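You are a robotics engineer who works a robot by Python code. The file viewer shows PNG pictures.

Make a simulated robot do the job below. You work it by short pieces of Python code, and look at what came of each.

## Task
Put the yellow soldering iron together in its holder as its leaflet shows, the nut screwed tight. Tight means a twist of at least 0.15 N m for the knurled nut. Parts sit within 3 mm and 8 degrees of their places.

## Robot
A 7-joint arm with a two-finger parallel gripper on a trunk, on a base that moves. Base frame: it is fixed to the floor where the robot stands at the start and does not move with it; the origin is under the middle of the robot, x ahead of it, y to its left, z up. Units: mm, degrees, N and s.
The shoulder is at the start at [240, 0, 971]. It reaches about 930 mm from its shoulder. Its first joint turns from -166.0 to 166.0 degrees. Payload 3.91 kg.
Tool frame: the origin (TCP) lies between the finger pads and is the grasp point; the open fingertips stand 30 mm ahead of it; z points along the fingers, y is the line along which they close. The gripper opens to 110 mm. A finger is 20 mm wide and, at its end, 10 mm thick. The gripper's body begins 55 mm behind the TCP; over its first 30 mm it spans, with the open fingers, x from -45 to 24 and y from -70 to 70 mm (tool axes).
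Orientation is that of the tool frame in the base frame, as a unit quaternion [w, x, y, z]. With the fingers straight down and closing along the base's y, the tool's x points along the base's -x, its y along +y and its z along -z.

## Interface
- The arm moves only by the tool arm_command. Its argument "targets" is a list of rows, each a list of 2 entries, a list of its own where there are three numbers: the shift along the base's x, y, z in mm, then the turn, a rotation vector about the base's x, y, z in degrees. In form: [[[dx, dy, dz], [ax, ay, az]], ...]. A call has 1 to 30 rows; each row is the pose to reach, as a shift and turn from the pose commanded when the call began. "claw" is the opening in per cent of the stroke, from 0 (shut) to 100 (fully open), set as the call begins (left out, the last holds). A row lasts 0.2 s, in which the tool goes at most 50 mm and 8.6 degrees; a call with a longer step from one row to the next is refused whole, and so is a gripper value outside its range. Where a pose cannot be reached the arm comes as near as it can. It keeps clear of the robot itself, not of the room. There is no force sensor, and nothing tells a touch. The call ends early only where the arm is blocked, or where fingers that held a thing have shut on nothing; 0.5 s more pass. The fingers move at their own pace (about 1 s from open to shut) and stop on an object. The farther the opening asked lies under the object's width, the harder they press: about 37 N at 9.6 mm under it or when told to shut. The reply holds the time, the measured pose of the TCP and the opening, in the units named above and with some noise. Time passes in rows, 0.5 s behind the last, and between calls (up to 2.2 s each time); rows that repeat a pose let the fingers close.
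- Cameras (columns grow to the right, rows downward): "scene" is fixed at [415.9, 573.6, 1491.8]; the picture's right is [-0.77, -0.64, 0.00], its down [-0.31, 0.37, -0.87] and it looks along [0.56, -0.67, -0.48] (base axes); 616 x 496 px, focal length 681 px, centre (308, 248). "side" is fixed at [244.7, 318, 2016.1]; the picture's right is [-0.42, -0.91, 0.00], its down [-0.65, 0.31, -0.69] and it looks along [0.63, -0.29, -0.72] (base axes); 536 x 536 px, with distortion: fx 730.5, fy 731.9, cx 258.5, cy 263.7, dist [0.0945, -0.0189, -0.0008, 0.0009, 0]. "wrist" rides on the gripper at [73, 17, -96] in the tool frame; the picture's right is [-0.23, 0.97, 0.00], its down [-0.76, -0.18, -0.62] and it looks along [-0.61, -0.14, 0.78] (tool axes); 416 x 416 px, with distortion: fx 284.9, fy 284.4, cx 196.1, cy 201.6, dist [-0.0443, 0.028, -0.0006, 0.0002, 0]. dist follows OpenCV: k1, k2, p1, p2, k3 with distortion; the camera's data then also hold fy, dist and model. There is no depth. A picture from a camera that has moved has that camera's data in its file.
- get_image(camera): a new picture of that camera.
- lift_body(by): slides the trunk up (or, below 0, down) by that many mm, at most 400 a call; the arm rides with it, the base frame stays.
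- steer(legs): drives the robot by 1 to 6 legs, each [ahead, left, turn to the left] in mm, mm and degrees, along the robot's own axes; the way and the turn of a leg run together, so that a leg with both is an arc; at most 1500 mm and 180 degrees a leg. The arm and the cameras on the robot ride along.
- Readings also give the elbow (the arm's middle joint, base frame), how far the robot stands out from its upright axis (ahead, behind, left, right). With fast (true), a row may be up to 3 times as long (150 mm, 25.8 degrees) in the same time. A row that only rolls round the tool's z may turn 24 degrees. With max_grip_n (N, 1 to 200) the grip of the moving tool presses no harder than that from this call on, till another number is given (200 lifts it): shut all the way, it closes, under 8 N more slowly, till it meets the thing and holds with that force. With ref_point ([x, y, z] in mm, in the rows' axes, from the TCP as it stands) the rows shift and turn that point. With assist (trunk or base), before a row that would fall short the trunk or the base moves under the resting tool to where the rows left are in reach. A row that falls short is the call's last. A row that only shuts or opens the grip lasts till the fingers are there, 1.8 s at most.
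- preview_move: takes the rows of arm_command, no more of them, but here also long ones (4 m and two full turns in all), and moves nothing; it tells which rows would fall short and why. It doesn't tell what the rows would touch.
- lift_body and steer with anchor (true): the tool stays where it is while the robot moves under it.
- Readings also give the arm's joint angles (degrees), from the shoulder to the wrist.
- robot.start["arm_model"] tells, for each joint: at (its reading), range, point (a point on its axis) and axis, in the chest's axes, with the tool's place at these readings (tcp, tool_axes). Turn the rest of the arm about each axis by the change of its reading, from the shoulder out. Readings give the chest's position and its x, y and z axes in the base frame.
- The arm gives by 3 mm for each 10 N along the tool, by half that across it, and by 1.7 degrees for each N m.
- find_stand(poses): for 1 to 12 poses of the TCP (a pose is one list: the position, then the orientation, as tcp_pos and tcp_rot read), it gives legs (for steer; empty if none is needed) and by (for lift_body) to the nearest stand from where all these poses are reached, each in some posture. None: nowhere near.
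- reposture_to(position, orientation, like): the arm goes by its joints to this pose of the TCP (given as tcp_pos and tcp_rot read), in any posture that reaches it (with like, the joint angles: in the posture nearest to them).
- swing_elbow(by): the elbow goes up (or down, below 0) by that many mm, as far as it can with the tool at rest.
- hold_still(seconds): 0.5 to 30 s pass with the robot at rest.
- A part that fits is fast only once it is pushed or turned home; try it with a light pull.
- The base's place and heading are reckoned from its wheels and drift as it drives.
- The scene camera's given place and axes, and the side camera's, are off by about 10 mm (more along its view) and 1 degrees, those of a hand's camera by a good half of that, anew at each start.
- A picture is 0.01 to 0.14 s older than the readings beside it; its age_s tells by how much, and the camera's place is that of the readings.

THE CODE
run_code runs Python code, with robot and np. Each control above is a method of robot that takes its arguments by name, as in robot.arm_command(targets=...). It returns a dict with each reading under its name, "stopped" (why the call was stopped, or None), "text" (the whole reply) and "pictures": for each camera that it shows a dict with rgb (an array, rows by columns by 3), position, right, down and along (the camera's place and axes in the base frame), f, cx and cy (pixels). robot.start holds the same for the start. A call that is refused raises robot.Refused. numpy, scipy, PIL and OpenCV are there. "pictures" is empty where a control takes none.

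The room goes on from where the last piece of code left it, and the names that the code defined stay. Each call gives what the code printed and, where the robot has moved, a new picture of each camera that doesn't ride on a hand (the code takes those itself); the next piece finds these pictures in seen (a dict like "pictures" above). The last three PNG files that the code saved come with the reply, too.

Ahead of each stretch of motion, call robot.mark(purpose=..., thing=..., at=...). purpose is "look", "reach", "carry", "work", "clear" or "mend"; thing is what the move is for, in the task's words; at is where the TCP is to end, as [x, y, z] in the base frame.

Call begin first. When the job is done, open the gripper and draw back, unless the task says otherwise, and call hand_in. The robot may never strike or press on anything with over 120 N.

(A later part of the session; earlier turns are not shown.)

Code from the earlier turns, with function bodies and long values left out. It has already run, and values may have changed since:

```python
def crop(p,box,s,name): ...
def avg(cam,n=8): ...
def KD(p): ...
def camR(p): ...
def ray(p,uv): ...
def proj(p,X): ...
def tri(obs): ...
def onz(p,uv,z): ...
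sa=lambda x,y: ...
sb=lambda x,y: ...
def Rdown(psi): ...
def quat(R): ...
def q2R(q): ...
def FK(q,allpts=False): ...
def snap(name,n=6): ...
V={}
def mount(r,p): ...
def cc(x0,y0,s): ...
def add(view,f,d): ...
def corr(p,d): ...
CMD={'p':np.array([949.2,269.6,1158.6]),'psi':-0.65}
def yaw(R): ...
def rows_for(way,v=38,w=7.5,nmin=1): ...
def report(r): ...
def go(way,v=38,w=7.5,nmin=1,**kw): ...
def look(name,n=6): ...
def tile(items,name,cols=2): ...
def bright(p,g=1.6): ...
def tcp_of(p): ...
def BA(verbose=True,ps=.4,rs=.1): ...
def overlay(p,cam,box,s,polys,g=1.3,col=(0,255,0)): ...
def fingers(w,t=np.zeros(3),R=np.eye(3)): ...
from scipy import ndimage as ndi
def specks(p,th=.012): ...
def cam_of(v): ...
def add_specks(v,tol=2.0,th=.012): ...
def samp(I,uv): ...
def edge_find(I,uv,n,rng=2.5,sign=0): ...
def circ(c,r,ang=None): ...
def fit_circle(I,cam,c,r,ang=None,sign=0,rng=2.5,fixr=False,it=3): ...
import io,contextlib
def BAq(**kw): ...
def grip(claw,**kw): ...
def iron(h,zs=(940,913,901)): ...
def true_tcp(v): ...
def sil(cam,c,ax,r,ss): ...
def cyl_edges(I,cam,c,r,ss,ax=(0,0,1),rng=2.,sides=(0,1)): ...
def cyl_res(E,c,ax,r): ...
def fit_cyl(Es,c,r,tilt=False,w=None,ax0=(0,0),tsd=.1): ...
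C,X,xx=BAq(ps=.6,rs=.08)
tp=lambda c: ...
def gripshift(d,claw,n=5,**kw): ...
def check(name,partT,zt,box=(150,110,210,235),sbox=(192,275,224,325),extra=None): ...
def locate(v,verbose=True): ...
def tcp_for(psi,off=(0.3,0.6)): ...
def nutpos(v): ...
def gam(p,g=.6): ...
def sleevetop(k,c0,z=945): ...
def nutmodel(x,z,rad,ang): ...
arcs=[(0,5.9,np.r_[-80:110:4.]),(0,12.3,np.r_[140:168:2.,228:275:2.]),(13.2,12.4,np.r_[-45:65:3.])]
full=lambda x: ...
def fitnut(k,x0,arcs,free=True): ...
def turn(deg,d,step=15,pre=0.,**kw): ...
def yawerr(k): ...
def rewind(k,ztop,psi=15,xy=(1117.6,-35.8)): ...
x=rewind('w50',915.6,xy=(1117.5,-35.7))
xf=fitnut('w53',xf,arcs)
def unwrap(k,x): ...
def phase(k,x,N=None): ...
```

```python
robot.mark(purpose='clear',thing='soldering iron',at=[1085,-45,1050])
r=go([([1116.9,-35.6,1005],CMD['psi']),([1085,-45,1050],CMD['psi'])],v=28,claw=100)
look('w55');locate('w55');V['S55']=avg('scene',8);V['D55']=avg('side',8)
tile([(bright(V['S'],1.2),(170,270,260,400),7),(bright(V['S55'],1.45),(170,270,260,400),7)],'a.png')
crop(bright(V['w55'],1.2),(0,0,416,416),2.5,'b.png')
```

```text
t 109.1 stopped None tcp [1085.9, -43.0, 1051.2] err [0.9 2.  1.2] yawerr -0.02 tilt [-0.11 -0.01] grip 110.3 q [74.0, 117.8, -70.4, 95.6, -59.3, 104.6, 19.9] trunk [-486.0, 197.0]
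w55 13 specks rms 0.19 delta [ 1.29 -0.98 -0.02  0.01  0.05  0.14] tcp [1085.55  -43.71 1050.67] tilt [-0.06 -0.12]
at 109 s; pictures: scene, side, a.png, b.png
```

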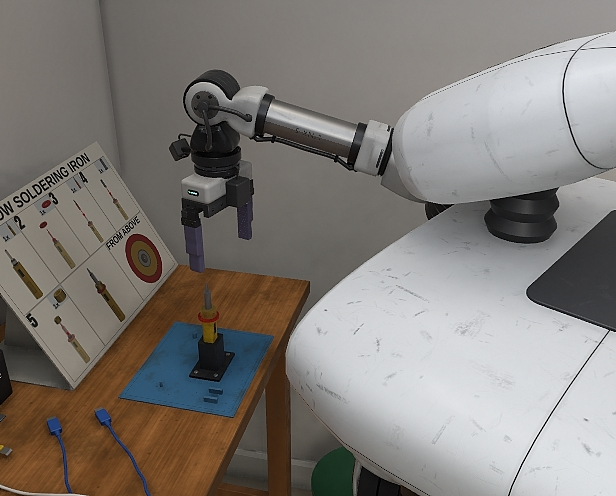

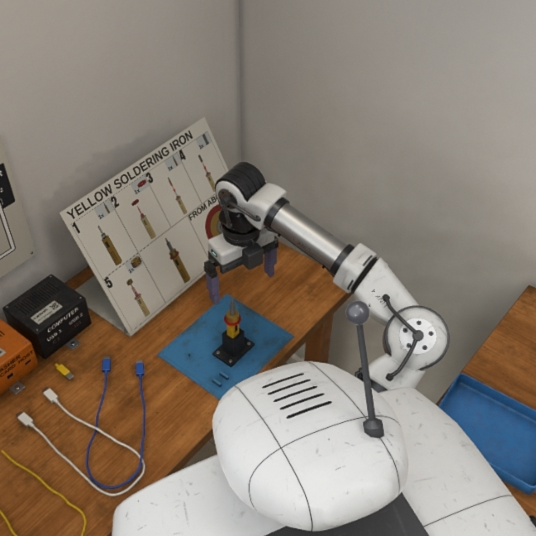

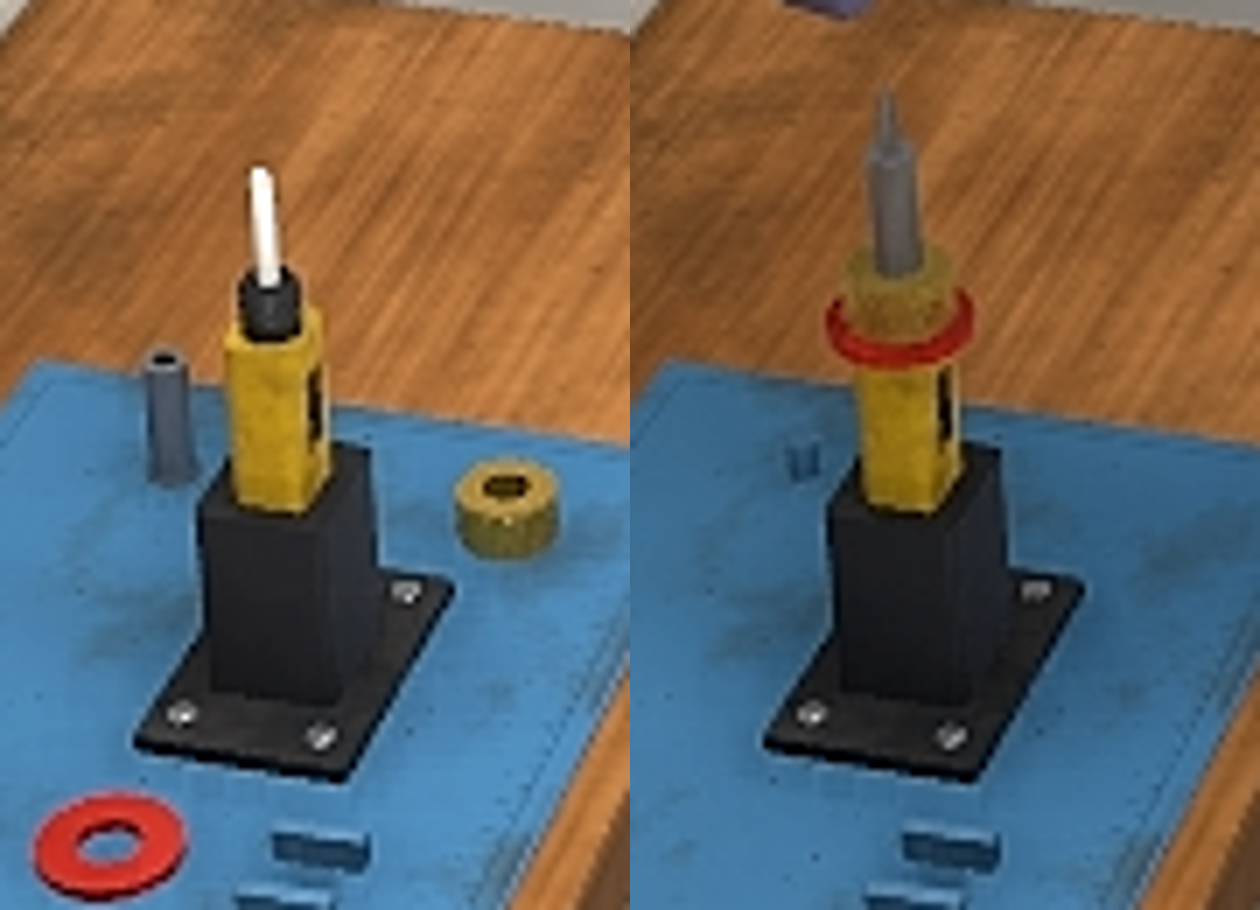

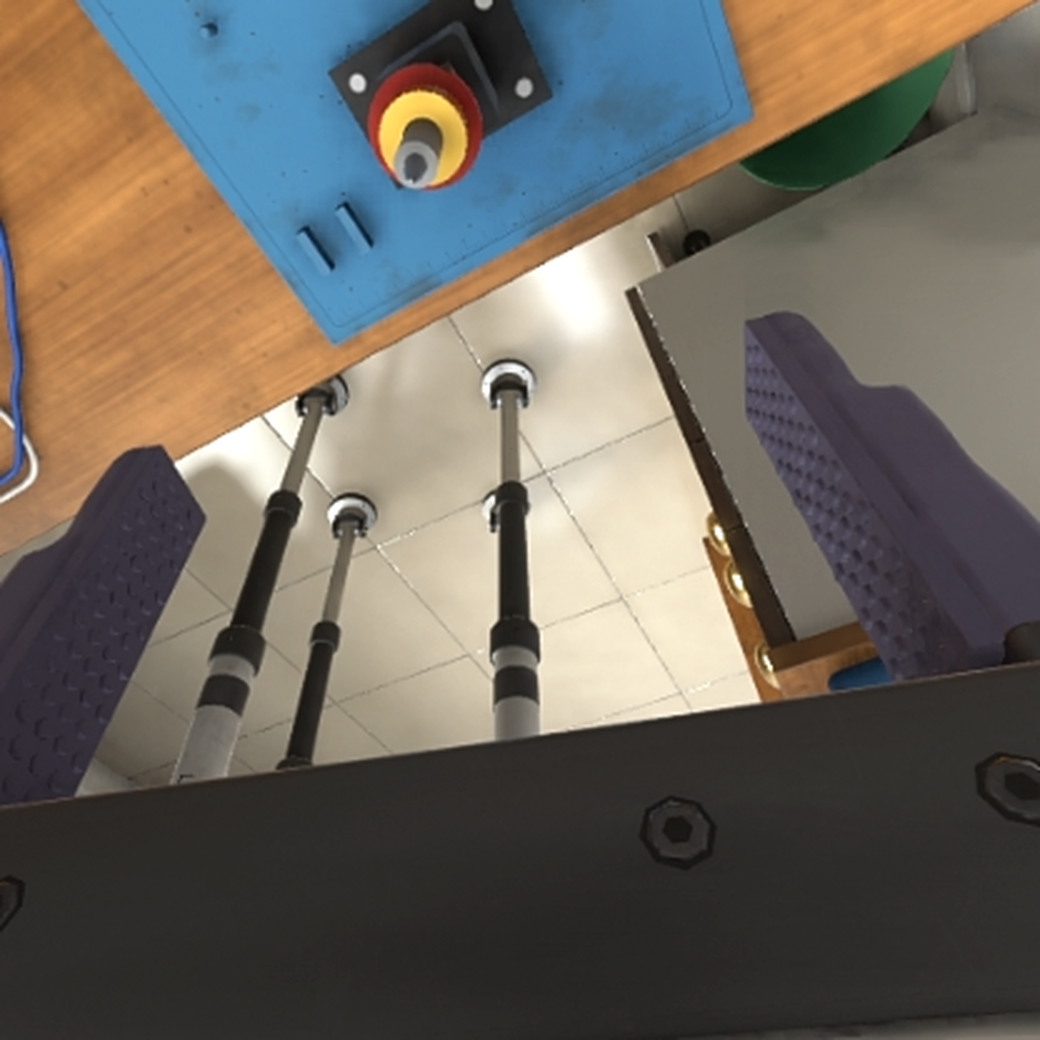

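Request:
hand_in()

```text
Handed in.
```

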